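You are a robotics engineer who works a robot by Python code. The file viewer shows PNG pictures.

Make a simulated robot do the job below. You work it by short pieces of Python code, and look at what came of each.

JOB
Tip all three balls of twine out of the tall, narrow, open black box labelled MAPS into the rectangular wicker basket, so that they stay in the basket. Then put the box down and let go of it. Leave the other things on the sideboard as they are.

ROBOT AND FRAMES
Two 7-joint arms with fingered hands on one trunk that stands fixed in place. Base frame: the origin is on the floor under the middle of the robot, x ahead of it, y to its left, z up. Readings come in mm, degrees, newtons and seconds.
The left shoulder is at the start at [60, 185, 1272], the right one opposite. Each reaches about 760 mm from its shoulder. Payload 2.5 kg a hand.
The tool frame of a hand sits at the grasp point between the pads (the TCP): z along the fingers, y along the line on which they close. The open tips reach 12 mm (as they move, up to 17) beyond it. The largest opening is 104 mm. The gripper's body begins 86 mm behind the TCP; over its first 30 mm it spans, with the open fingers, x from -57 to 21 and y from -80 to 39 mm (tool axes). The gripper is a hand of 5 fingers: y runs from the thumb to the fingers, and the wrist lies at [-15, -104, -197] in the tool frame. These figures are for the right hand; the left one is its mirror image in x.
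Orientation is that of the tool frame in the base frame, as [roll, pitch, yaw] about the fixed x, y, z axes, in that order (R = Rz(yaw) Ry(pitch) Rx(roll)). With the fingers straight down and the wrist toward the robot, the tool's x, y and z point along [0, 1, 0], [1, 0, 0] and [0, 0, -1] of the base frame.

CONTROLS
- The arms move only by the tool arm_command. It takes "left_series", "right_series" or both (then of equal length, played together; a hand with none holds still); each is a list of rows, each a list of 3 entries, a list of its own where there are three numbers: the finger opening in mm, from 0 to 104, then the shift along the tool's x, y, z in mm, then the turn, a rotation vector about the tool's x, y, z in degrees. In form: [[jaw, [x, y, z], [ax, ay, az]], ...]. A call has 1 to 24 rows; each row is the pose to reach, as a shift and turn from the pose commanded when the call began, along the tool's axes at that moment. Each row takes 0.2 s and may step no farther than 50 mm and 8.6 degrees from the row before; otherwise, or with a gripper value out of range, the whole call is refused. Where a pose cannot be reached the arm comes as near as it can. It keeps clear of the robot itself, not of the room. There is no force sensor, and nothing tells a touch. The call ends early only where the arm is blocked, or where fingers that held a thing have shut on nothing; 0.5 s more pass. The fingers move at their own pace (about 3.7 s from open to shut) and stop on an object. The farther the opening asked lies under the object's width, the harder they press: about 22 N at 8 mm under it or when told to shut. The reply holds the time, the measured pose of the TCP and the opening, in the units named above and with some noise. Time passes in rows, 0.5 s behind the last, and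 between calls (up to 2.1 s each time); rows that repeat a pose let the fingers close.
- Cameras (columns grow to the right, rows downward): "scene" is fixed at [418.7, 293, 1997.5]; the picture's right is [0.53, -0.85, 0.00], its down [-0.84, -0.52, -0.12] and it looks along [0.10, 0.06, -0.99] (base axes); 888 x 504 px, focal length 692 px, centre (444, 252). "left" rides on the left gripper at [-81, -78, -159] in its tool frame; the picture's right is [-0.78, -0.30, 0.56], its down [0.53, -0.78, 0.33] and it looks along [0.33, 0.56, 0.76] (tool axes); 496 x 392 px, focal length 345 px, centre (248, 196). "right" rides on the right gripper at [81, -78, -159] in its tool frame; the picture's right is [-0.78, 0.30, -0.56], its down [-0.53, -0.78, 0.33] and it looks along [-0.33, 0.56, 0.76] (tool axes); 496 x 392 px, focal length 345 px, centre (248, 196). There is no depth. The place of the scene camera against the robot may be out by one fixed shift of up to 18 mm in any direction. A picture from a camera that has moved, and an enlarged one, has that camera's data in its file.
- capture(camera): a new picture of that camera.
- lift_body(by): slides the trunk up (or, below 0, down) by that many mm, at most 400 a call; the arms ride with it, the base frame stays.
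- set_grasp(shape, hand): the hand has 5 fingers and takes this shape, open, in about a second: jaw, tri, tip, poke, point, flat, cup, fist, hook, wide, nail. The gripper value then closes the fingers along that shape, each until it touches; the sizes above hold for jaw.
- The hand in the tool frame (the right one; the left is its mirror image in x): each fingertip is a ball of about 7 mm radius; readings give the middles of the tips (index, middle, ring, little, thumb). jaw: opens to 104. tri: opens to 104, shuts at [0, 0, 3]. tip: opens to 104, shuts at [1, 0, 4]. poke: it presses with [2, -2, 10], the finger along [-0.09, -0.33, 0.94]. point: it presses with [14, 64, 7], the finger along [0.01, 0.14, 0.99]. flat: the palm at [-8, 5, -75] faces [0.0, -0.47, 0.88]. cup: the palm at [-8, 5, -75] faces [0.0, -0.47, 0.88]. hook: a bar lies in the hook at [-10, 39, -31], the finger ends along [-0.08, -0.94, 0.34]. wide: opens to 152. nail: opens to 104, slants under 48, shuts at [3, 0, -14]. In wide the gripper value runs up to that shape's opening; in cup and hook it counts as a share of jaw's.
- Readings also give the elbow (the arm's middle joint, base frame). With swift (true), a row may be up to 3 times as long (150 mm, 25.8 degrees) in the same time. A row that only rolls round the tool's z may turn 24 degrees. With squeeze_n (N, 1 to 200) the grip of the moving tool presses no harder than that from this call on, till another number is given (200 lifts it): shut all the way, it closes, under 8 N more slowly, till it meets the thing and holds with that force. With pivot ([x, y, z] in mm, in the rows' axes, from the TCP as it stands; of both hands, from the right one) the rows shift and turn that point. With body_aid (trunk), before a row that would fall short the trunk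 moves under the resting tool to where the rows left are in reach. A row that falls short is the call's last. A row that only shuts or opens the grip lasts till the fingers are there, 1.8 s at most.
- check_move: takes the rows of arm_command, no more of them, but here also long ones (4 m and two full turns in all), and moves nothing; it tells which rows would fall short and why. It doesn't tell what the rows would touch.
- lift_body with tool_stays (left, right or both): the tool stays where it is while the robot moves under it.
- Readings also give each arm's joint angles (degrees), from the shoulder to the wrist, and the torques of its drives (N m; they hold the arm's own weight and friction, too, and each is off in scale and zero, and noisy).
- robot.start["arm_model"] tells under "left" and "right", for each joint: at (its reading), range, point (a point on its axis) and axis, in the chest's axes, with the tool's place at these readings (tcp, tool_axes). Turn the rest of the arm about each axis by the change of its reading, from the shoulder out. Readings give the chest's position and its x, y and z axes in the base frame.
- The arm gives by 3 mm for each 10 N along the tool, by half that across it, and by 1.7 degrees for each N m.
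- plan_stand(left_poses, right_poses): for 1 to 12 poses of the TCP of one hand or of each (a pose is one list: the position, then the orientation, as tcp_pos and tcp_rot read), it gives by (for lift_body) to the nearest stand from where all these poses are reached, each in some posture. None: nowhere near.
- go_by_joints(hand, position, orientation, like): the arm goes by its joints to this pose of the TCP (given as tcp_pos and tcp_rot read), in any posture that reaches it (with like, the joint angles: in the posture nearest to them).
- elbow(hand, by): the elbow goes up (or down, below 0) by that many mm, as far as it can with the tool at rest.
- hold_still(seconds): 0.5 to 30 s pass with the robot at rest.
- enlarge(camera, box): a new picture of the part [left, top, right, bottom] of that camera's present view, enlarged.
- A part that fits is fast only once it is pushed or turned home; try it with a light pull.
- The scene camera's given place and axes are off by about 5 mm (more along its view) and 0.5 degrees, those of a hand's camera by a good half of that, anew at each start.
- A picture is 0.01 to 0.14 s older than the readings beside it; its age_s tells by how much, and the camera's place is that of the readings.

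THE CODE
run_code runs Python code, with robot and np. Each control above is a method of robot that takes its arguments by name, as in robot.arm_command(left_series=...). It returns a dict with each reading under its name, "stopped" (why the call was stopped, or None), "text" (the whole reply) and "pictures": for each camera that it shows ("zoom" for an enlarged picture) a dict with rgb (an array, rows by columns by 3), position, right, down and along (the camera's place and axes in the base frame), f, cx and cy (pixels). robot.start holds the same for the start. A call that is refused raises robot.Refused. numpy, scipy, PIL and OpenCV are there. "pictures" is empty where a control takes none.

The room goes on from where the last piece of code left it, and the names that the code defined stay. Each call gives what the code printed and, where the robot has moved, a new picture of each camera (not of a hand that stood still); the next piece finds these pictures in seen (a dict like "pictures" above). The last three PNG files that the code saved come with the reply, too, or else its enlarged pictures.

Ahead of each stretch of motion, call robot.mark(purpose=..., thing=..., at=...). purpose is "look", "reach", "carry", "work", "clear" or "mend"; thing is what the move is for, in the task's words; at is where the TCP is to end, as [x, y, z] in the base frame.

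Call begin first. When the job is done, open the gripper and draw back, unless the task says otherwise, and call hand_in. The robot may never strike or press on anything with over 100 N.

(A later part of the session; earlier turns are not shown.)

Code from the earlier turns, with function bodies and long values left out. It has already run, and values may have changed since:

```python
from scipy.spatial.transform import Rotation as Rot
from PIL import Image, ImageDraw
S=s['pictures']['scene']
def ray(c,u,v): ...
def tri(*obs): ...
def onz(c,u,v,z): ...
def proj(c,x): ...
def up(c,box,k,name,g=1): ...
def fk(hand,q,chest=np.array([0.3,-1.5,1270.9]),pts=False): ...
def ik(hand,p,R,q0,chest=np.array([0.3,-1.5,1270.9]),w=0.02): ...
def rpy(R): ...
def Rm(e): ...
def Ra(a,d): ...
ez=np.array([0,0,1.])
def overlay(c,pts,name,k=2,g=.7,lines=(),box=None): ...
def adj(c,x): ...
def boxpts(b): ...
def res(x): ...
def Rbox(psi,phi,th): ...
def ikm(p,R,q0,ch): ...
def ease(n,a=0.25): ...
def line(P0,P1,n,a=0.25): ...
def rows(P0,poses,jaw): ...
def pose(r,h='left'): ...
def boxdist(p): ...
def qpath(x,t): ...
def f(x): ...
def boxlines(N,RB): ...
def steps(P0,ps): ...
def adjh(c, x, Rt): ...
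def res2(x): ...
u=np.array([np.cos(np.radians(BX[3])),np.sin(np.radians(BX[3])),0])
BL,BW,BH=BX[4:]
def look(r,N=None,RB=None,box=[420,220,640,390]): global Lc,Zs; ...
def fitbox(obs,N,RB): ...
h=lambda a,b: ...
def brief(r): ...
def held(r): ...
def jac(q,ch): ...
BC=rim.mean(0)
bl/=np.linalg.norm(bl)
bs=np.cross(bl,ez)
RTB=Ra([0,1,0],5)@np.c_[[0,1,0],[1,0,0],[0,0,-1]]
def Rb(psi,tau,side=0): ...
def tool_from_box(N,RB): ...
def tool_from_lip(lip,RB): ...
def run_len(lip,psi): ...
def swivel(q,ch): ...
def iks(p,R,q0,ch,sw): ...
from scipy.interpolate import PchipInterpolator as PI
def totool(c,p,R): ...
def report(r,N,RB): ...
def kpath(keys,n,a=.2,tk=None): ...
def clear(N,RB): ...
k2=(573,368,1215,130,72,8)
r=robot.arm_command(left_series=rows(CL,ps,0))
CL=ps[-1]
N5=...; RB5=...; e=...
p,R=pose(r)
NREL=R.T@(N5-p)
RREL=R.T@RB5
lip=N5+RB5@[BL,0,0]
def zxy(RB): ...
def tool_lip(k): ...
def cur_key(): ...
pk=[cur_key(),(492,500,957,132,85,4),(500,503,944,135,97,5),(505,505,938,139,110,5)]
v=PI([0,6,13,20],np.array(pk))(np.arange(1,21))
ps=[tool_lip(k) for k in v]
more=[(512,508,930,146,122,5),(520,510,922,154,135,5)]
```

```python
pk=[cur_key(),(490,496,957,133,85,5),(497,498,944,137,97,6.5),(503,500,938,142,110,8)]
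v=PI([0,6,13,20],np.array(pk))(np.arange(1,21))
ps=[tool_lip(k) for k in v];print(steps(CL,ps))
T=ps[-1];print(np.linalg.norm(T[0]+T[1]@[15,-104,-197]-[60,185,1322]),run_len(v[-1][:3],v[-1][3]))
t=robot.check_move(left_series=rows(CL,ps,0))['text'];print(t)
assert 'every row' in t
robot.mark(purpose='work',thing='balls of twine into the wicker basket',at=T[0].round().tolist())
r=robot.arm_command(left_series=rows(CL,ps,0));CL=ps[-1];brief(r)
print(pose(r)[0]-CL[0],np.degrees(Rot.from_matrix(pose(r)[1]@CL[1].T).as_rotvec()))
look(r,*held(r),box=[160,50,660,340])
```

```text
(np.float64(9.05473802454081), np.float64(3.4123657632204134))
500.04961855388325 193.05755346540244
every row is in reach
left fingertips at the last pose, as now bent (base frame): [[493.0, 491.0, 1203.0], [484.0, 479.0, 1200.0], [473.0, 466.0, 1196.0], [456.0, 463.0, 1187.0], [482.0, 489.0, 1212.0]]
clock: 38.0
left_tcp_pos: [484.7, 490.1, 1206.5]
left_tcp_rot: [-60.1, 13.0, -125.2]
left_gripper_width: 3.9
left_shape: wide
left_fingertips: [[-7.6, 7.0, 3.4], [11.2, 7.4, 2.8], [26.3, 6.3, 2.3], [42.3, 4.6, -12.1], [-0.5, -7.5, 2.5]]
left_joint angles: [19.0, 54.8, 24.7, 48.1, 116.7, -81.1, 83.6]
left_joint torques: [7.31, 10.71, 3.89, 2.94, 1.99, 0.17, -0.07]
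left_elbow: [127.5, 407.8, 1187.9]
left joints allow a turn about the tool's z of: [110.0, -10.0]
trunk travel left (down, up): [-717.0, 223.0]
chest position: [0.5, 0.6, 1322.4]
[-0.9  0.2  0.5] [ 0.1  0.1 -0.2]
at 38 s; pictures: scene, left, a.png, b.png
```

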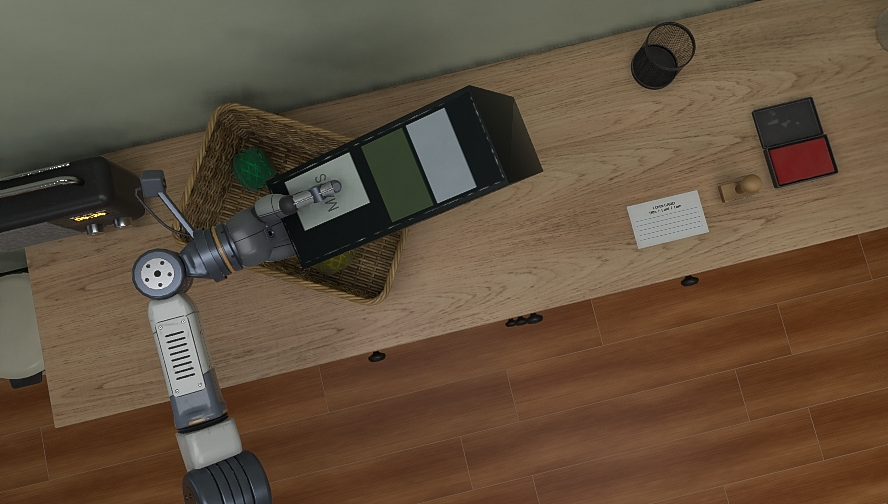

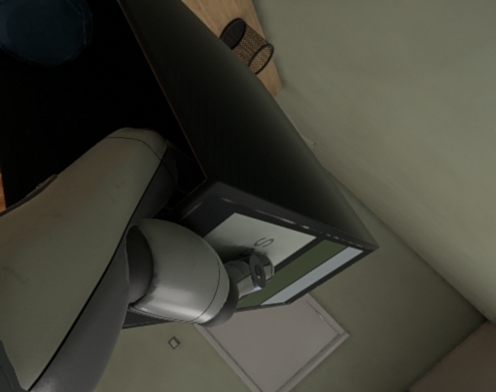

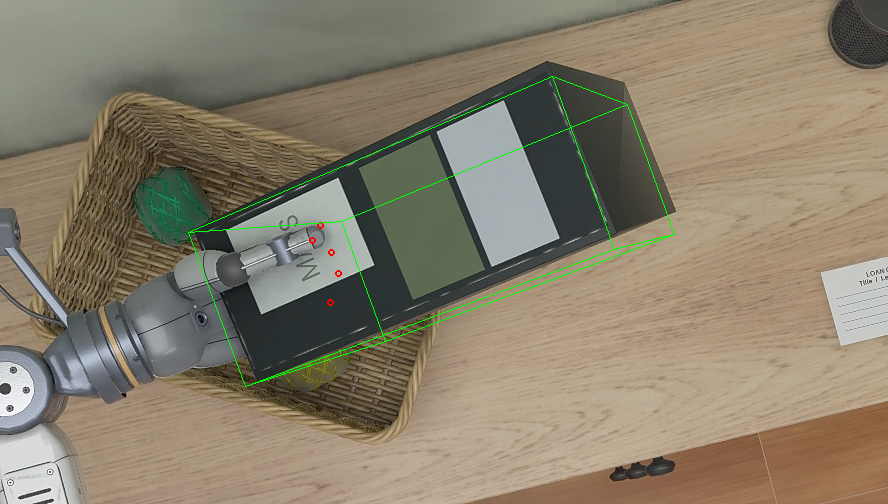

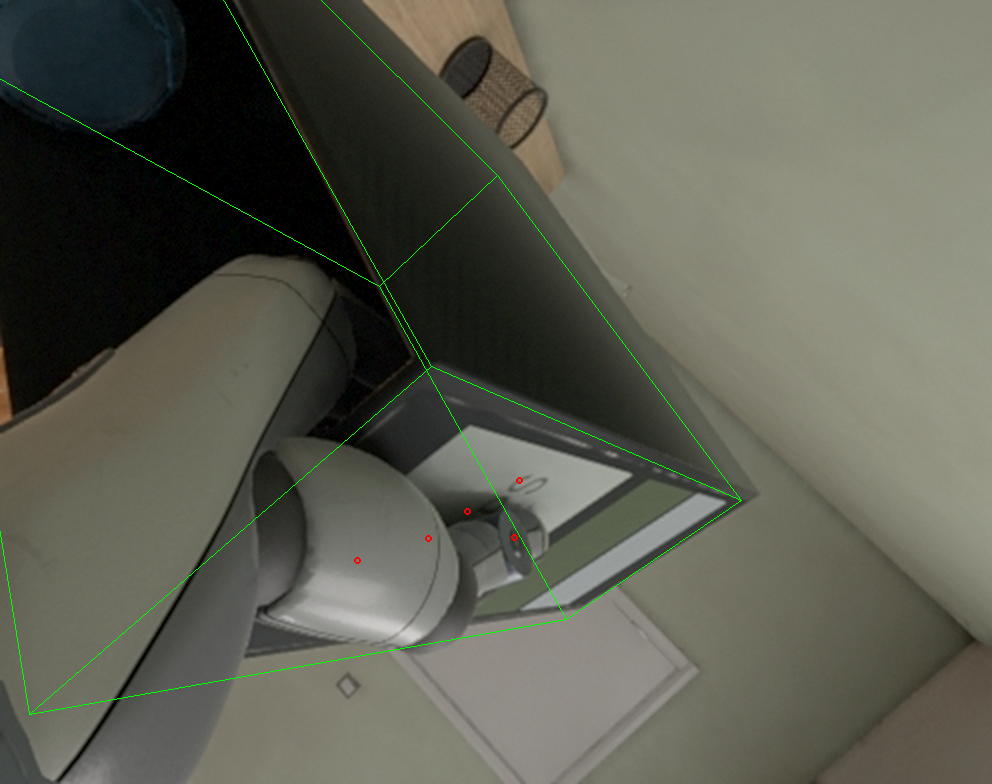

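```python
N6,RB6,e=fitbox([(Zs,(0,-1,0),(186,230)),(Zs,(0,1,0),(246,386)),(Zs,(0,1,1),(616,230)),(Zs,(0,-1,1),(547,61)),(Zs,(1,-1,1),(625,82)),(Zs,(1,1,1),(676,211)),(Lc,(0,-1,0),h(432,362)),(Lc,(0,-1,1),h(759,494)),(Lc,(0,1,1),h(580,613)),(Lc,(1,-1,1),h(519,158))],*held(r))
print(e);report(r,N6,RB6)
lip=N6+RB6@[BL,0,0];print('lip',lip,(lip-BC)@bl,(lip-BC)@bs,zxy(RB6),clear(N6,RB6))
cc=robot.capture(camera='left');print(cc['text']);up(cc['pictures']['left'],(0,0,300,250),3,'a.png',.45)
```

```text
[ 1.6  0.9  5.7 -2.9 -1.9  2.5 -2.1  0.4 -2.4  1.7 -1.8  1.   1.   0.   1.6  0.3  1.3 -1.5  1.   2.4]
N [ 414.   527.9 1178.3] rpy [-156.4   67.4  -13.9] rel [ 15.9 -17.7 -81.6] [-3.9 -1.3 -4. ] tcp in box [  3.8 -15.1 -83.5]
[[ 578.8  321.5 1265.6]
 [ 643.9  411.3 1282.9]
 [ 675.3  297.5 1027.1]
 [ 740.4  387.4 1044.4]]
lip [510.5 503.9 939.7] -104.31783114548419 18.4604964192619 [144.1 110.9   8.9] (131, 14, 149)
taken
at 38 s; pictures: a.png
```

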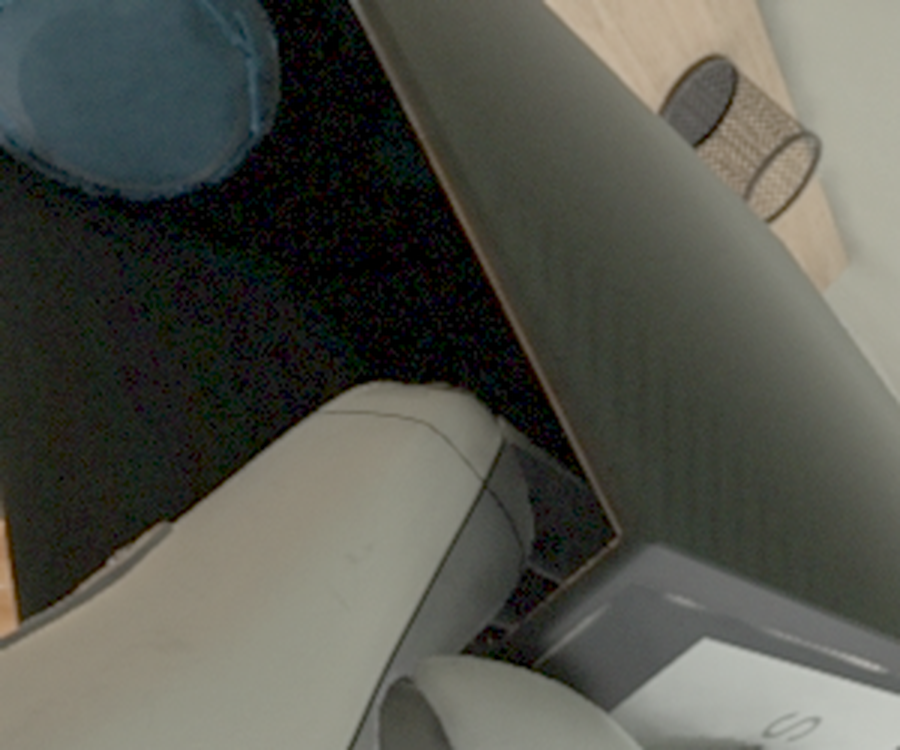

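```python
p,R=pose(r);NREL=R.T@(N6-p);RREL=R.T@RB6
pk=[cur_key(),(514,505,935,147,126,9)]
v=[np.array(pk[0])*(1-t)+np.array(pk[1])*t for t in ease(10,.15)]
ps=[tool_lip(k) for k in v];print(steps(CL,ps))
T=ps[-1];print(np.linalg.norm(T[0]+T[1]@[15,-104,-197]-[60,185,1322]),run_len(v[-1][:3],v[-1][3]),clear(T[0]+T[1]@NREL,T[1]@RREL))
t=robot.check_move(left_series=rows(CL,ps,0))['text'];print(t)
assert 'every row' in t
robot.mark(purpose='work',thing='balls of twine into the wicker basket',at=T[0].round().tolist())
r=robot.arm_command(left_series=rows(CL,ps,0));CL=ps[-1];brief(r)
print(pose(r)[0]-CL[0],np.degrees(Rot.from_matrix(pose(r)[1]@CL[1].T).as_rotvec()))
look(r,*held(r),box=[160,50,660,340])
```

```text
(np.float64(8.129598376463994), np.float64(1.7424391648735753))
531.418112743129 191.44869071617097 (126, 14, 150)
every row is in reach
left fingertips at the last pose, as now bent (base frame): [[441.0, 532.0, 1189.0], [432.0, 516.0, 1185.0], [422.0, 504.0, 1182.0], [407.0, 499.0, 1169.0], [428.0, 530.0, 1197.0]]
clock: 40.8
left_tcp_pos: [431.2, 530.3, 1189.3]
left_tcp_rot: [-44.6, 12.6, -120.9]
left_gripper_width: 3.9
left_shape: wide
left_fingertips: [[-7.6, 7.0, 3.4], [10.5, 7.5, 1.3], [27.1, 6.4, 1.1], [42.3, 4.6, -12.1], [-0.5, -7.5, 2.5]]
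left_joint angles: [30.5, 56.1, 27.3, 15.1, 120.8, -98.7, 63.1]
left_joint torques: [5.51, 9.52, 2.3, 3.1, 1.85, -0.46, -0.02]
left_elbow: [148.3, 412.8, 1210.3]
left joints allow a turn about the tool's z of: [100.0, 0.0]
trunk travel left (down, up): [-717.0, 223.0]
chest position: [0.6, 0.6, 1322.4]
[-0.3  1.6 -0. ] [-0.3 -0.1  0.2]
at 41 s; pictures: scene, left, a.png, b.png
```

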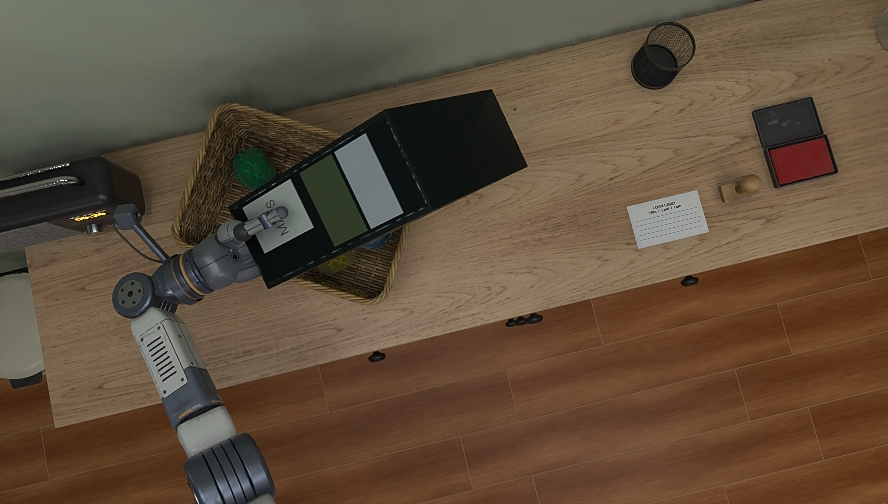

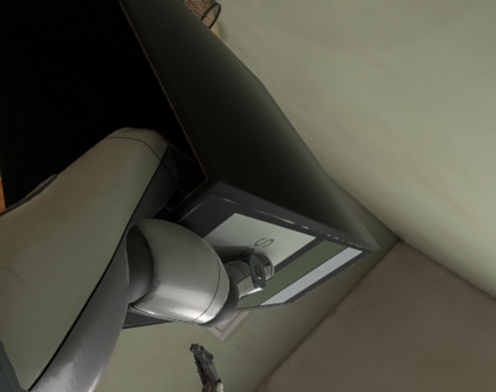

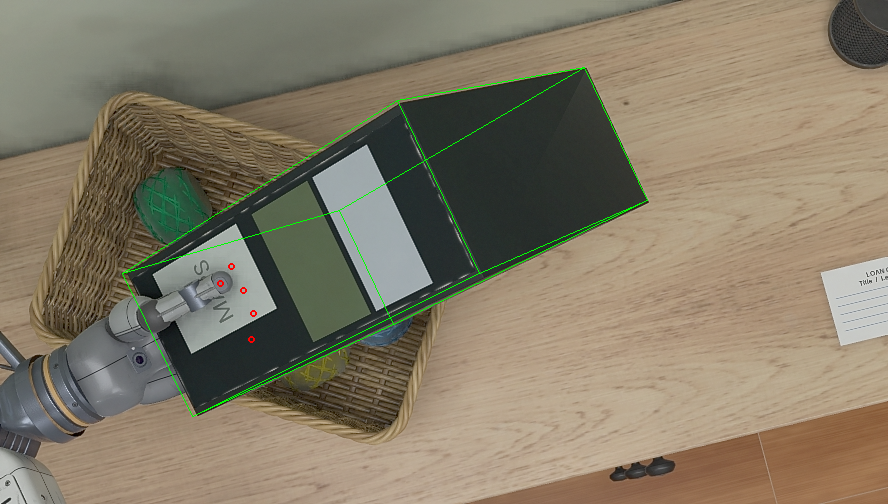

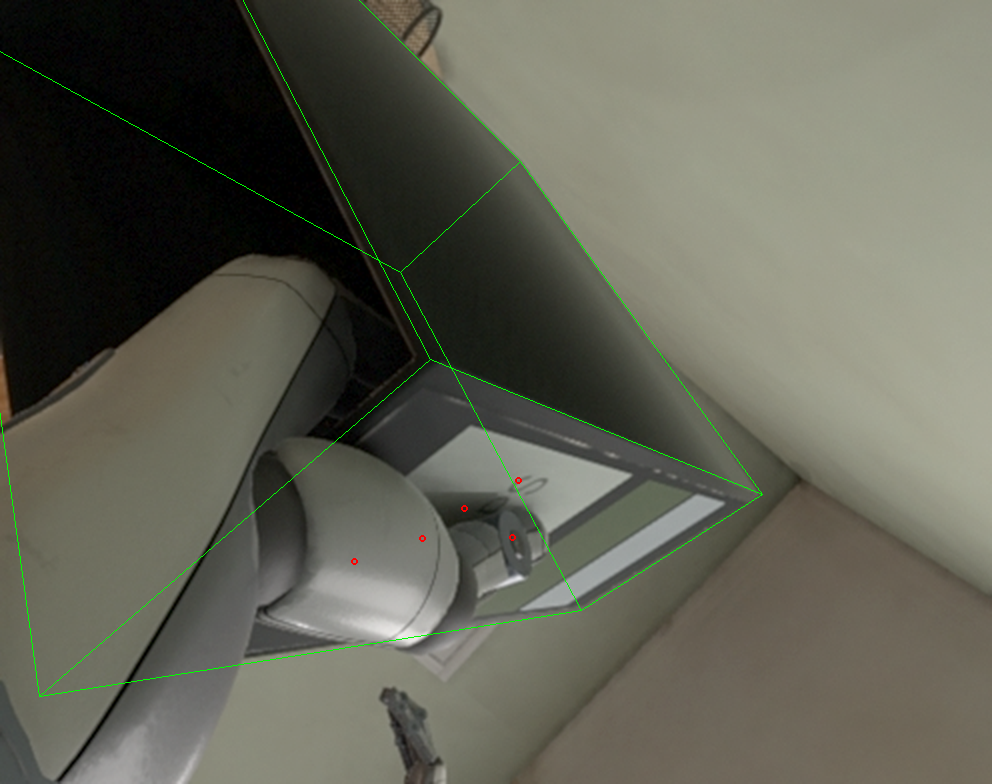

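```python
k0=np.r_[CL[0],zxy(CL[1]@RTB.T)];print(k0)
keys=np.array([k0,(535,435,1220,134,99,9),(568,350,1218,118,72,6),(560,280,1200,96,50,4),(542,228,1172,64,28,2),(528,216,1115,38,10,0)])
Rs=[Rb(*k[3:]) for k in keys];tk=np.r_[0,np.cumsum([Rot.from_matrix(Rs[i+1]@Rs[i].T).magnitude() for i in range(len(Rs)-1)])];print(np.degrees(tk[-1]));tk/=tk[-1]
ps,v=kpath(keys,24,.12,tk);print(steps(CL,ps))
NR2=np.array([18.4,-3.1,-81.5]);RR2=Rot.from_rotvec(np.radians([5.1,-1.5,-4.1])).as_matrix()@RTB.T
for k,(p,R) in list(zip(v,ps))[::2]: print(k,clear(p+R@NREL,R@RREL),clear(p+R@NR2,R@RR2))
print(robot.check_move(left_series=rows(CL,ps,0))['text'])
```

```text
[ 431.5  528.7 1189.3  148.8  130.2   12.8]
160.43475496869058
(np.float64(34.88650046111167), np.float64(7.7174129825551825))
[ 437.2  524.8 1191.3  148.3  128.9   12.6] (127, 13, 151) (141, 16, 158)
[ 479.3  493.9 1205.8  143.6  118.4   11.3] (133, 10, 162) (139, 19, 167)
[ 525.2  449.5 1219.   136.5  103.7    9.6] (148, 24, 190) (144, 24, 193)
[ 551.3  405.  1219.7  128.9   89.4    7.9] (147, 40, 204) (153, 29, 209)
[ 567.   361.2 1218.5  120.6   75.5    6.4] (115, 48, 206) (132, 46, 215)
[ 566.4  321.6 1213.6  110.5   63.3    5.2] (96, 53, 200) (103, 55, 213)
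[ 561.2  286.6 1202.5   98.8   52.4    4.2] (85, 51, 183) (82, 56, 198)
[ 555.2  259.9 1192.6   86.4   42.8    3.4] (84, 40, 162) (73, 51, 176)
[ 547.4  237.8 1182.1   73.3   34.2    2.6] (89, 32, 147) (71, 45, 158)
[ 540.   225.5 1166.8   60.4   25.5    1.7] (96, 25, 139) (71, 38, 144)
[ 533.2  218.2 1140.9   47.8   16.8    0.8] (99, 29, 145) (68, 39, 144)
[ 528.6  216.  1118.    39.1   10.8    0.1] (99, 41, 155) (64, 47, 149)
every row is in reach
left fingertips at the last pose, as now bent (base frame): [[537.0, 214.0, 1111.0], [526.0, 229.0, 1112.0], [515.0, 241.0, 1113.0], [508.0, 254.0, 1126.0], [523.0, 211.0, 1116.0]]
at 41 s; pictures: scene
```

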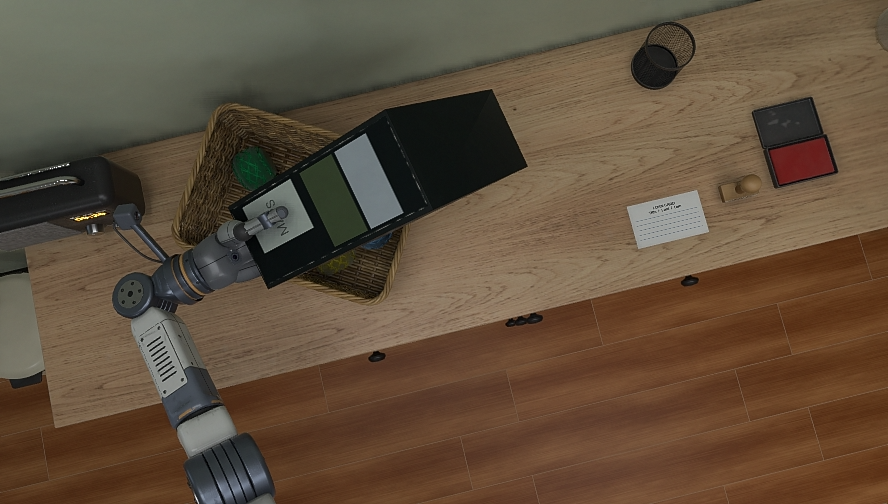

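```python
keys=np.array([k0,(535,435,1243,134,99,9),(568,350,1228,118,72,6),(560,275,1205,96,50,4),(542,220,1178,63,28,2),(529,214,1115,37,10,0)])
ps,v=kpath(keys,24,.12,tk);print(steps(CL,ps))
print([min(clear(p+R@NREL,R@RREL)[1],clear(p+R@NR2,R@RR2)[1]) for p,R in ps])
t=robot.check_move(left_series=rows(CL,ps,0))['text'];print(t)
assert 'every row' in t
robot.mark(purpose='carry',thing='black box labelled MAPS',at=[524,225,989])
r=robot.arm_command(left_series=rows(CL,ps,0));CL=ps[-1];brief(r)
print(pose(r)[0]-CL[0],np.degrees(Rot.from_matrix(pose(r)[1]@CL[1].T).as_rotvec()))
NREL,RREL=NR2,RR2
look(r,*held(r),box=[160,50,660,340])
```

```text
(np.float64(36.67199748832684), np.float64(7.881300689917444))
[15, 15, 22, 34, 44, 46, 49, 55, 58, 59, 60, 61, 58, 52, 48, 46, 42, 39, 34, 33, 34, 40, 47, 50]
every row is in reach
left fingertips at the last pose, as now bent (base frame): [[538.0, 211.0, 1111.0], [527.0, 227.0, 1112.0], [517.0, 239.0, 1114.0], [510.0, 252.0, 1126.0], [523.0, 209.0, 1116.0]]
clock: 46.3
left_tcp_pos: [526.6, 213.1, 1117.8]
left_tcp_rot: [-165.1, -0.2, 127.0]
left_gripper_width: 3.5
left_shape: wide
left_fingertips: [[-6.2, 6.5, 2.9], [11.2, 7.5, 3.1], [27.1, 6.4, 1.1], [42.3, 4.6, -12.1], [-0.5, -7.5, 2.5]]
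left_joint angles: [74.6, 39.7, -63.7, 84.5, 54.5, -99.1, 72.8]
left_joint torques: [11.8, 0.71, 5.07, 0.05, -0.89, 0.08, -0.1]
left_elbow: [273.4, 343.7, 1273.6]
left joints allow a turn about the tool's z of: [110.0, -70.0]
trunk travel left (down, up): [-717.0, 223.0]
chest position: [-0.2, -0.3, 1323.7]
[-2.4 -0.9  2.8] [ 0.2  0.  -0. ]
at 46 s; pictures: scene, left, a.png, b.png
```

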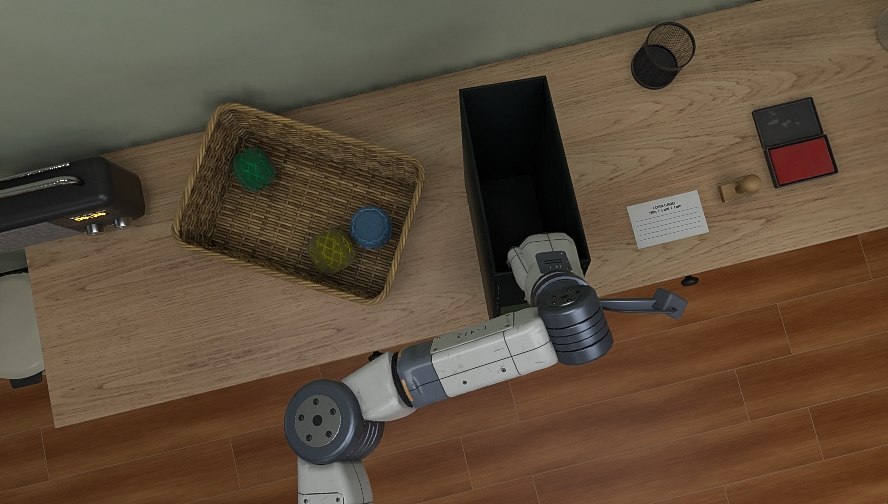

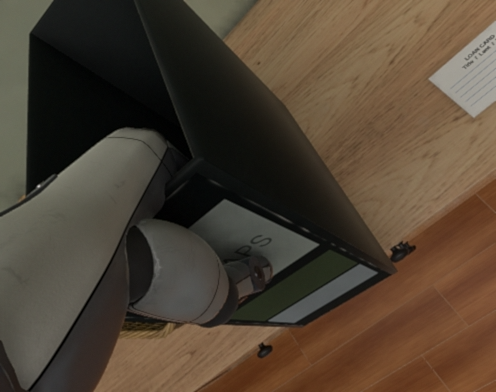

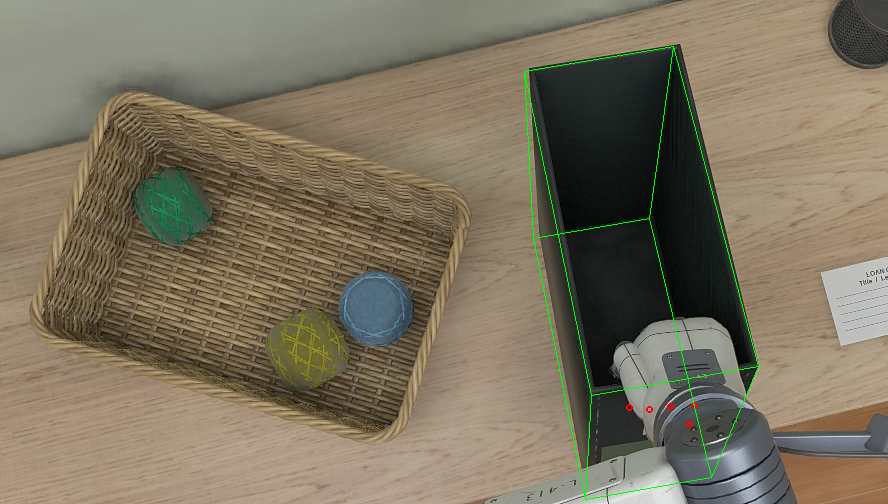

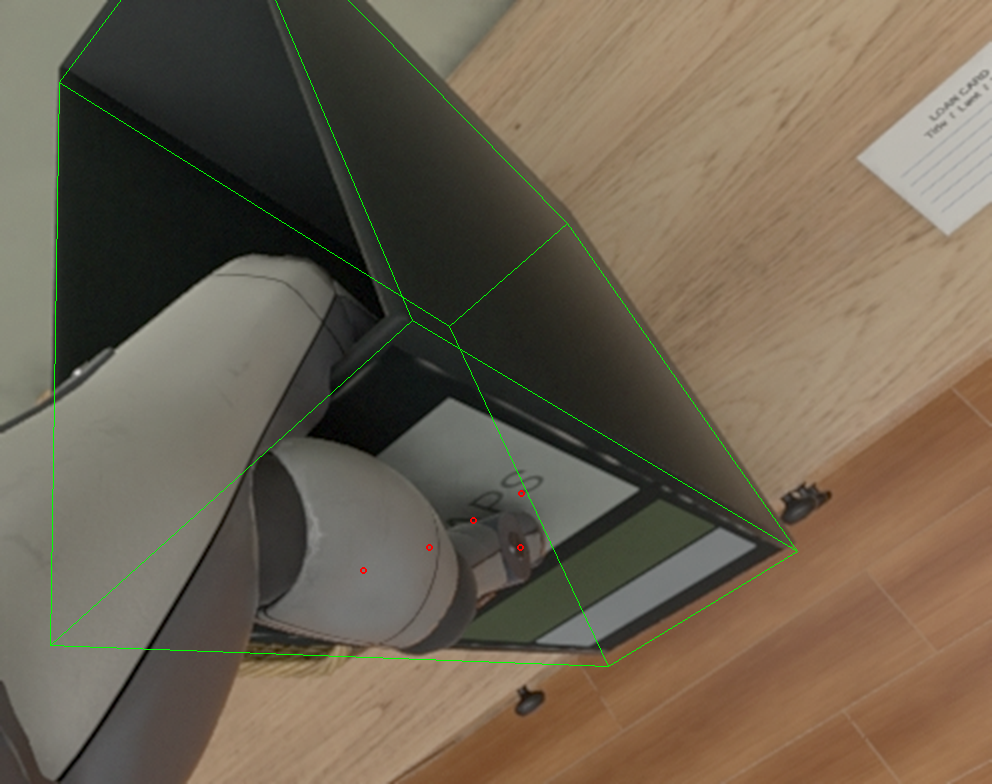

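```python
N7,RB7,e=fitbox([(Zs,(0,1,0),(591,393)),(Zs,(0,-1,0),(759,365)),(Zs,(1,1,0),(529,68)),(Zs,(1,-1,0),(681,44)),(Lc,(0,-1,0),h(409,314)),(Lc,(0,-1,1),h(795,542)),(Lc,(0,1,1),h(605,654)),(Lc,(1,-1,1),h(568,211)),(Lc,(1,1,0),h(58,66))],*held(r))
print(e);report(r,N7,RB7)
p,R=pose(r);NREL=R.T@(N7-p);RREL=R.T@RB7
RBf=Rb(31,0);Nf=np.array([513,239,1071.5]);Rf=RBf@RREL.T;T=(Nf-Rf@NREL-1.5*ez,Rf);print(T[0],zxy(Rf@RTB.T))
ps=line(CL,T,8,.3)+[T]*3
zz=PI([0,1,4,8,11],[CL[0][2],CL[0][2]-5,1060,T[0][2]+12,T[0][2]])(np.arange(1,12))
ps=[(np.r_[p_[:2],z],R_) for (p_,R_),z in zip(ps,zz)]
print([clear(p_+R_@NREL,R_@RREL) for p_,R_ in ps])
t=robot.check_move(left_series=rows(CL,ps,0))['text'];assert 'every row' in t
r=robot.arm_command(left_series=rows(CL,ps,0));CL=ps[-1];brief(r)
print(pose(r)[0]-CL[0],np.degrees(Rot.from_matrix(pose(r)[1]@CL[1].T).as_rotvec()))
look(r,*held(r),box=[400,80,660,390])
```

```text
[ 0.5 -0.7  0.1  0.4  0.8 -2.2 -1.2 -2.1  0.5  1.   0.7  0.5  0.7  0.7  0.6  0.7 -0.4  1. ]
N [ 531.2  238.9 1197.7] rpy [-0.5 14.3 40.5] rel [ 18.1  -1.9 -82.1] [ 4.4 -1.8 -3.2] tcp in box [  0.1 -15.9 -82.6]
[[445.  235.8 933.2]
 [518.1 150.5 934.2]
 [635.5 398.3 869.2]
 [708.6 313.1 870.2]]
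[521.3 225.5 987.4] [27.7 -4.4 -1.6]
[(63, 56, 145), (56, 58, 145), (46, 61, 144), (38, 65, 145), (32, 69, 146), (25, 72, 148), (17, 74, 150), (10, 75, 150), (4, 75, 150), (-1, 75, 150), (-2, 75, 150)]
clock: 48.6
left_tcp_pos: [520.8, 224.7, 988.4]
left_tcp_rot: [-179.6, -1.7, 117.9]
left_gripper_width: 3.6
left_shape: wide
left_fingertips: [[-5.4, 6.5, 2.4], [10.7, 5.6, 1.6], [27.1, 6.4, 1.1], [42.3, 4.6, -12.1], [-0.5, -7.5, 2.5]]
left_joint angles: [59.0, 45.2, -74.9, 94.5, 31.5, -78.1, 80.5]
left_joint torques: [9.01, 2.07, 4.86, 0.54, -1.1, -0.01, 0.01]
left_elbow: [236.3, 364.8, 1223.2]
left joints allow a turn about the tool's z of: [120.0, -90.0]
trunk travel left (down, up): [-717.0, 223.0]
chest position: [-0.4, 0.5, 1321.2]
[-0.5 -0.8  1. ] [ 0.2 -0.1  0.2]
at 49 s; pictures: scene, left, a.png, b.png
```

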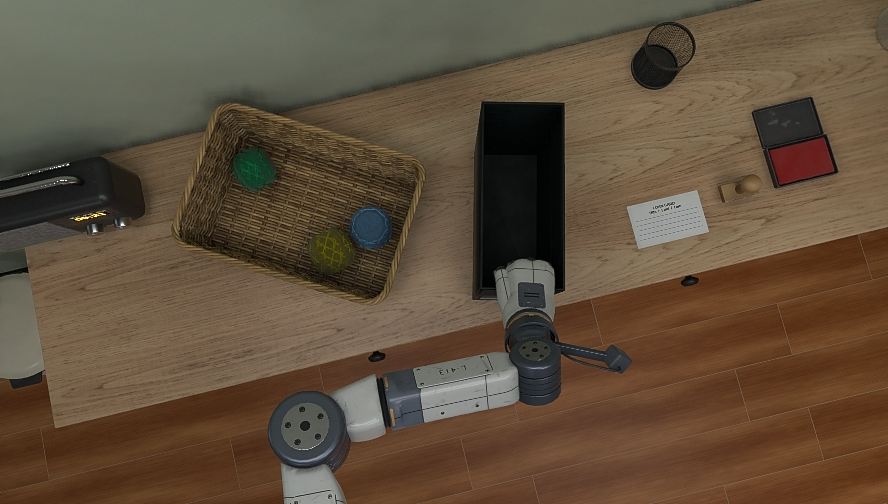

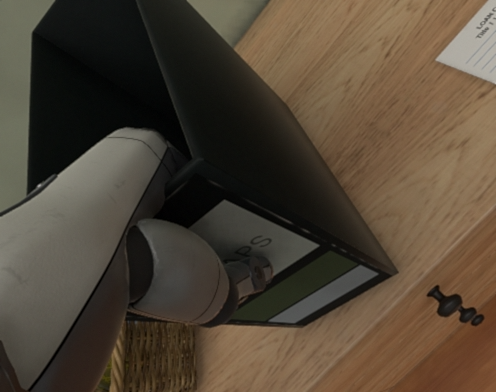

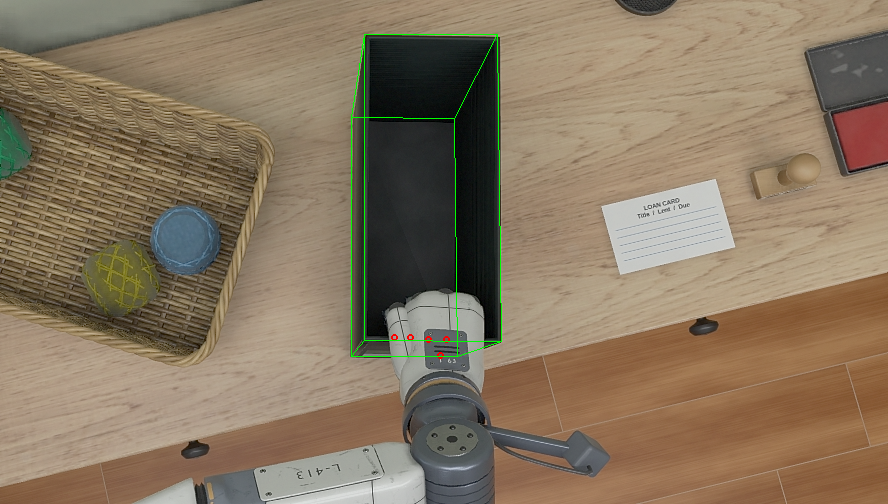

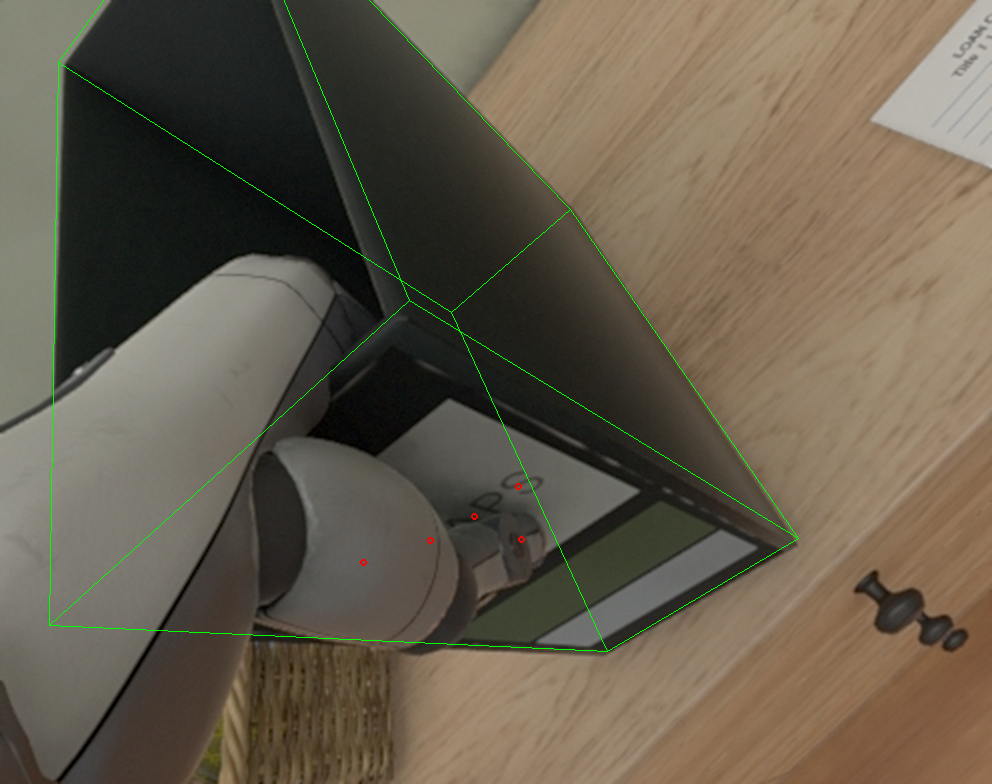

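```python
E=CL[0]+150*ez-105*u
robot.mark(purpose='clear',thing='black box labelled MAPS',at=E.round().tolist())
tt=np.arange(1,12)
zz=PI([0,1,5,7,11],[0,10,108,138,150])(tt);bk=PI([0,5,6,9,11],[0,0,8,84,105])(tt)
ps=[(CL[0]+z*ez-b*u,CL[1]) for z,b in zip(zz,bk)];jw=[42]*5+list(np.linspace(48,76,6))
t=robot.check_move(left_series=rows(CL,ps,jw))['text'];print(t);assert 'every row' in t
r=robot.arm_command(left_series=rows(CL,[CL],42));print(r['left_gripper_width'])
assert r['left_gripper_width']>30
r=robot.arm_command(left_series=rows(CL,ps,jw));CL=ps[-1];brief(r)
look(r,Nf,RBf,box=[160,50,660,340])
now=robot.capture(camera='scene')['pictures']['scene']['rgb']
Image.fromarray(np.clip(np.abs(now.astype(int)-S['rgb'].astype(int))*4,0,255).astype(np.uint8)).save('c.png')
```

```text
every row is in reach
left fingertips at the last pose, as now bent (base frame): [[438.0, 170.0, 1135.0], [431.0, 184.0, 1137.0], [423.0, 199.0, 1138.0], [416.0, 211.0, 1152.0], [425.0, 168.0, 1137.0]]
42.2
clock: 52.7
left_tcp_pos: [430.3, 171.9, 1138.4]
left_tcp_rot: [-179.4, -1.4, 117.8]
left_gripper_width: 78.0
left_shape: wide
left_fingertips: [[-5.5, 45.1, 3.2], [11.6, 45.7, 4.3], [28.1, 46.0, 1.6], [43.6, 47.2, -13.4], [0.2, -45.9, 2.9]]
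left_joint angles: [77.5, 48.3, -72.3, 125.0, 50.9, -108.2, 92.7]
left_joint torques: [8.19, 0.98, 4.39, -0.99, -0.67, -0.04, -0.03]
left_elbow: [248.5, 372.3, 1283.8]
left joints allow a turn about the tool's z of: [240.0, -90.0]
trunk travel left (down, up): [-717.0, 223.0]
chest position: [1.2, -1.3, 1322.2]
at 53 s; pictures: scene, left, a.png, b.png, c.png
```

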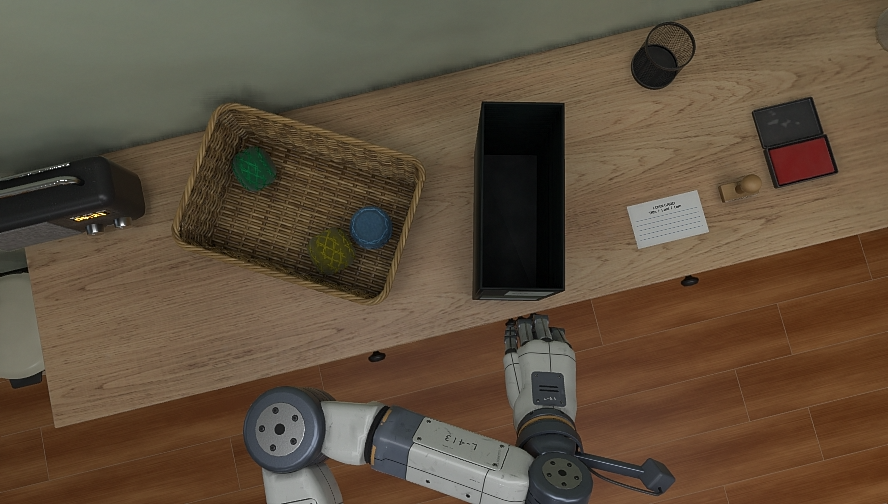

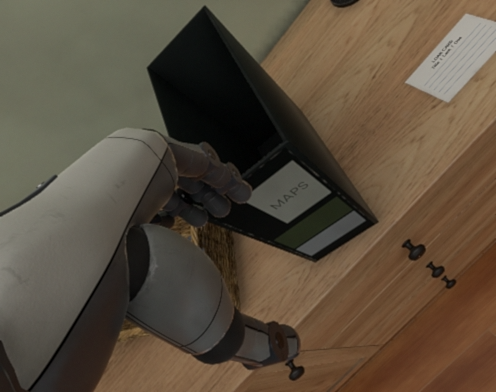

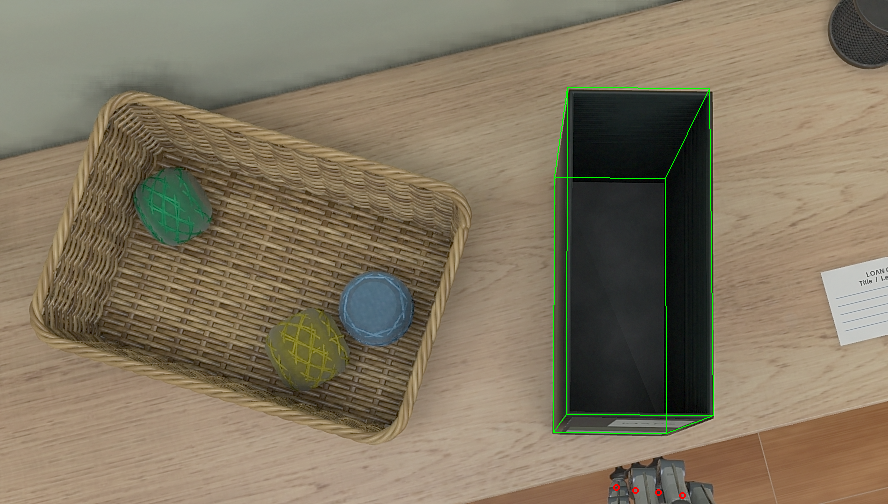

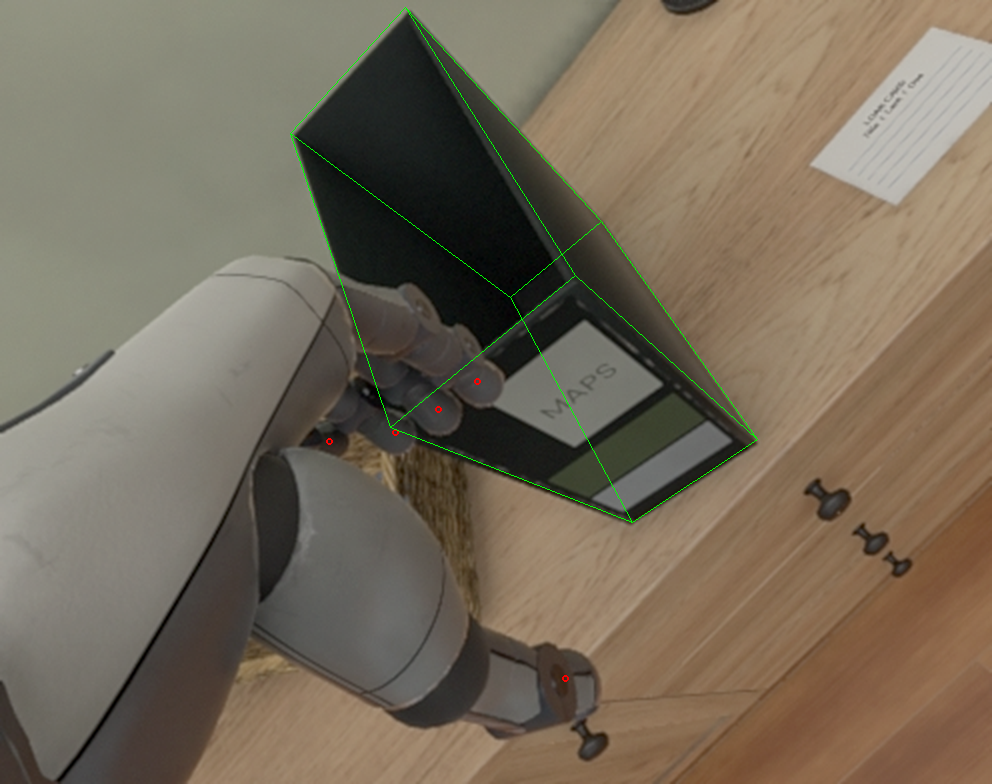

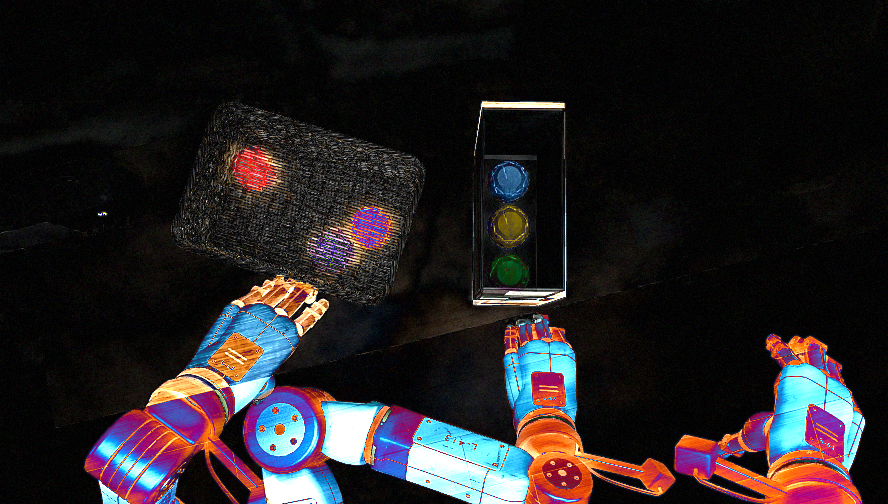

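Request:
hand_in()

```text
Handed in.
```

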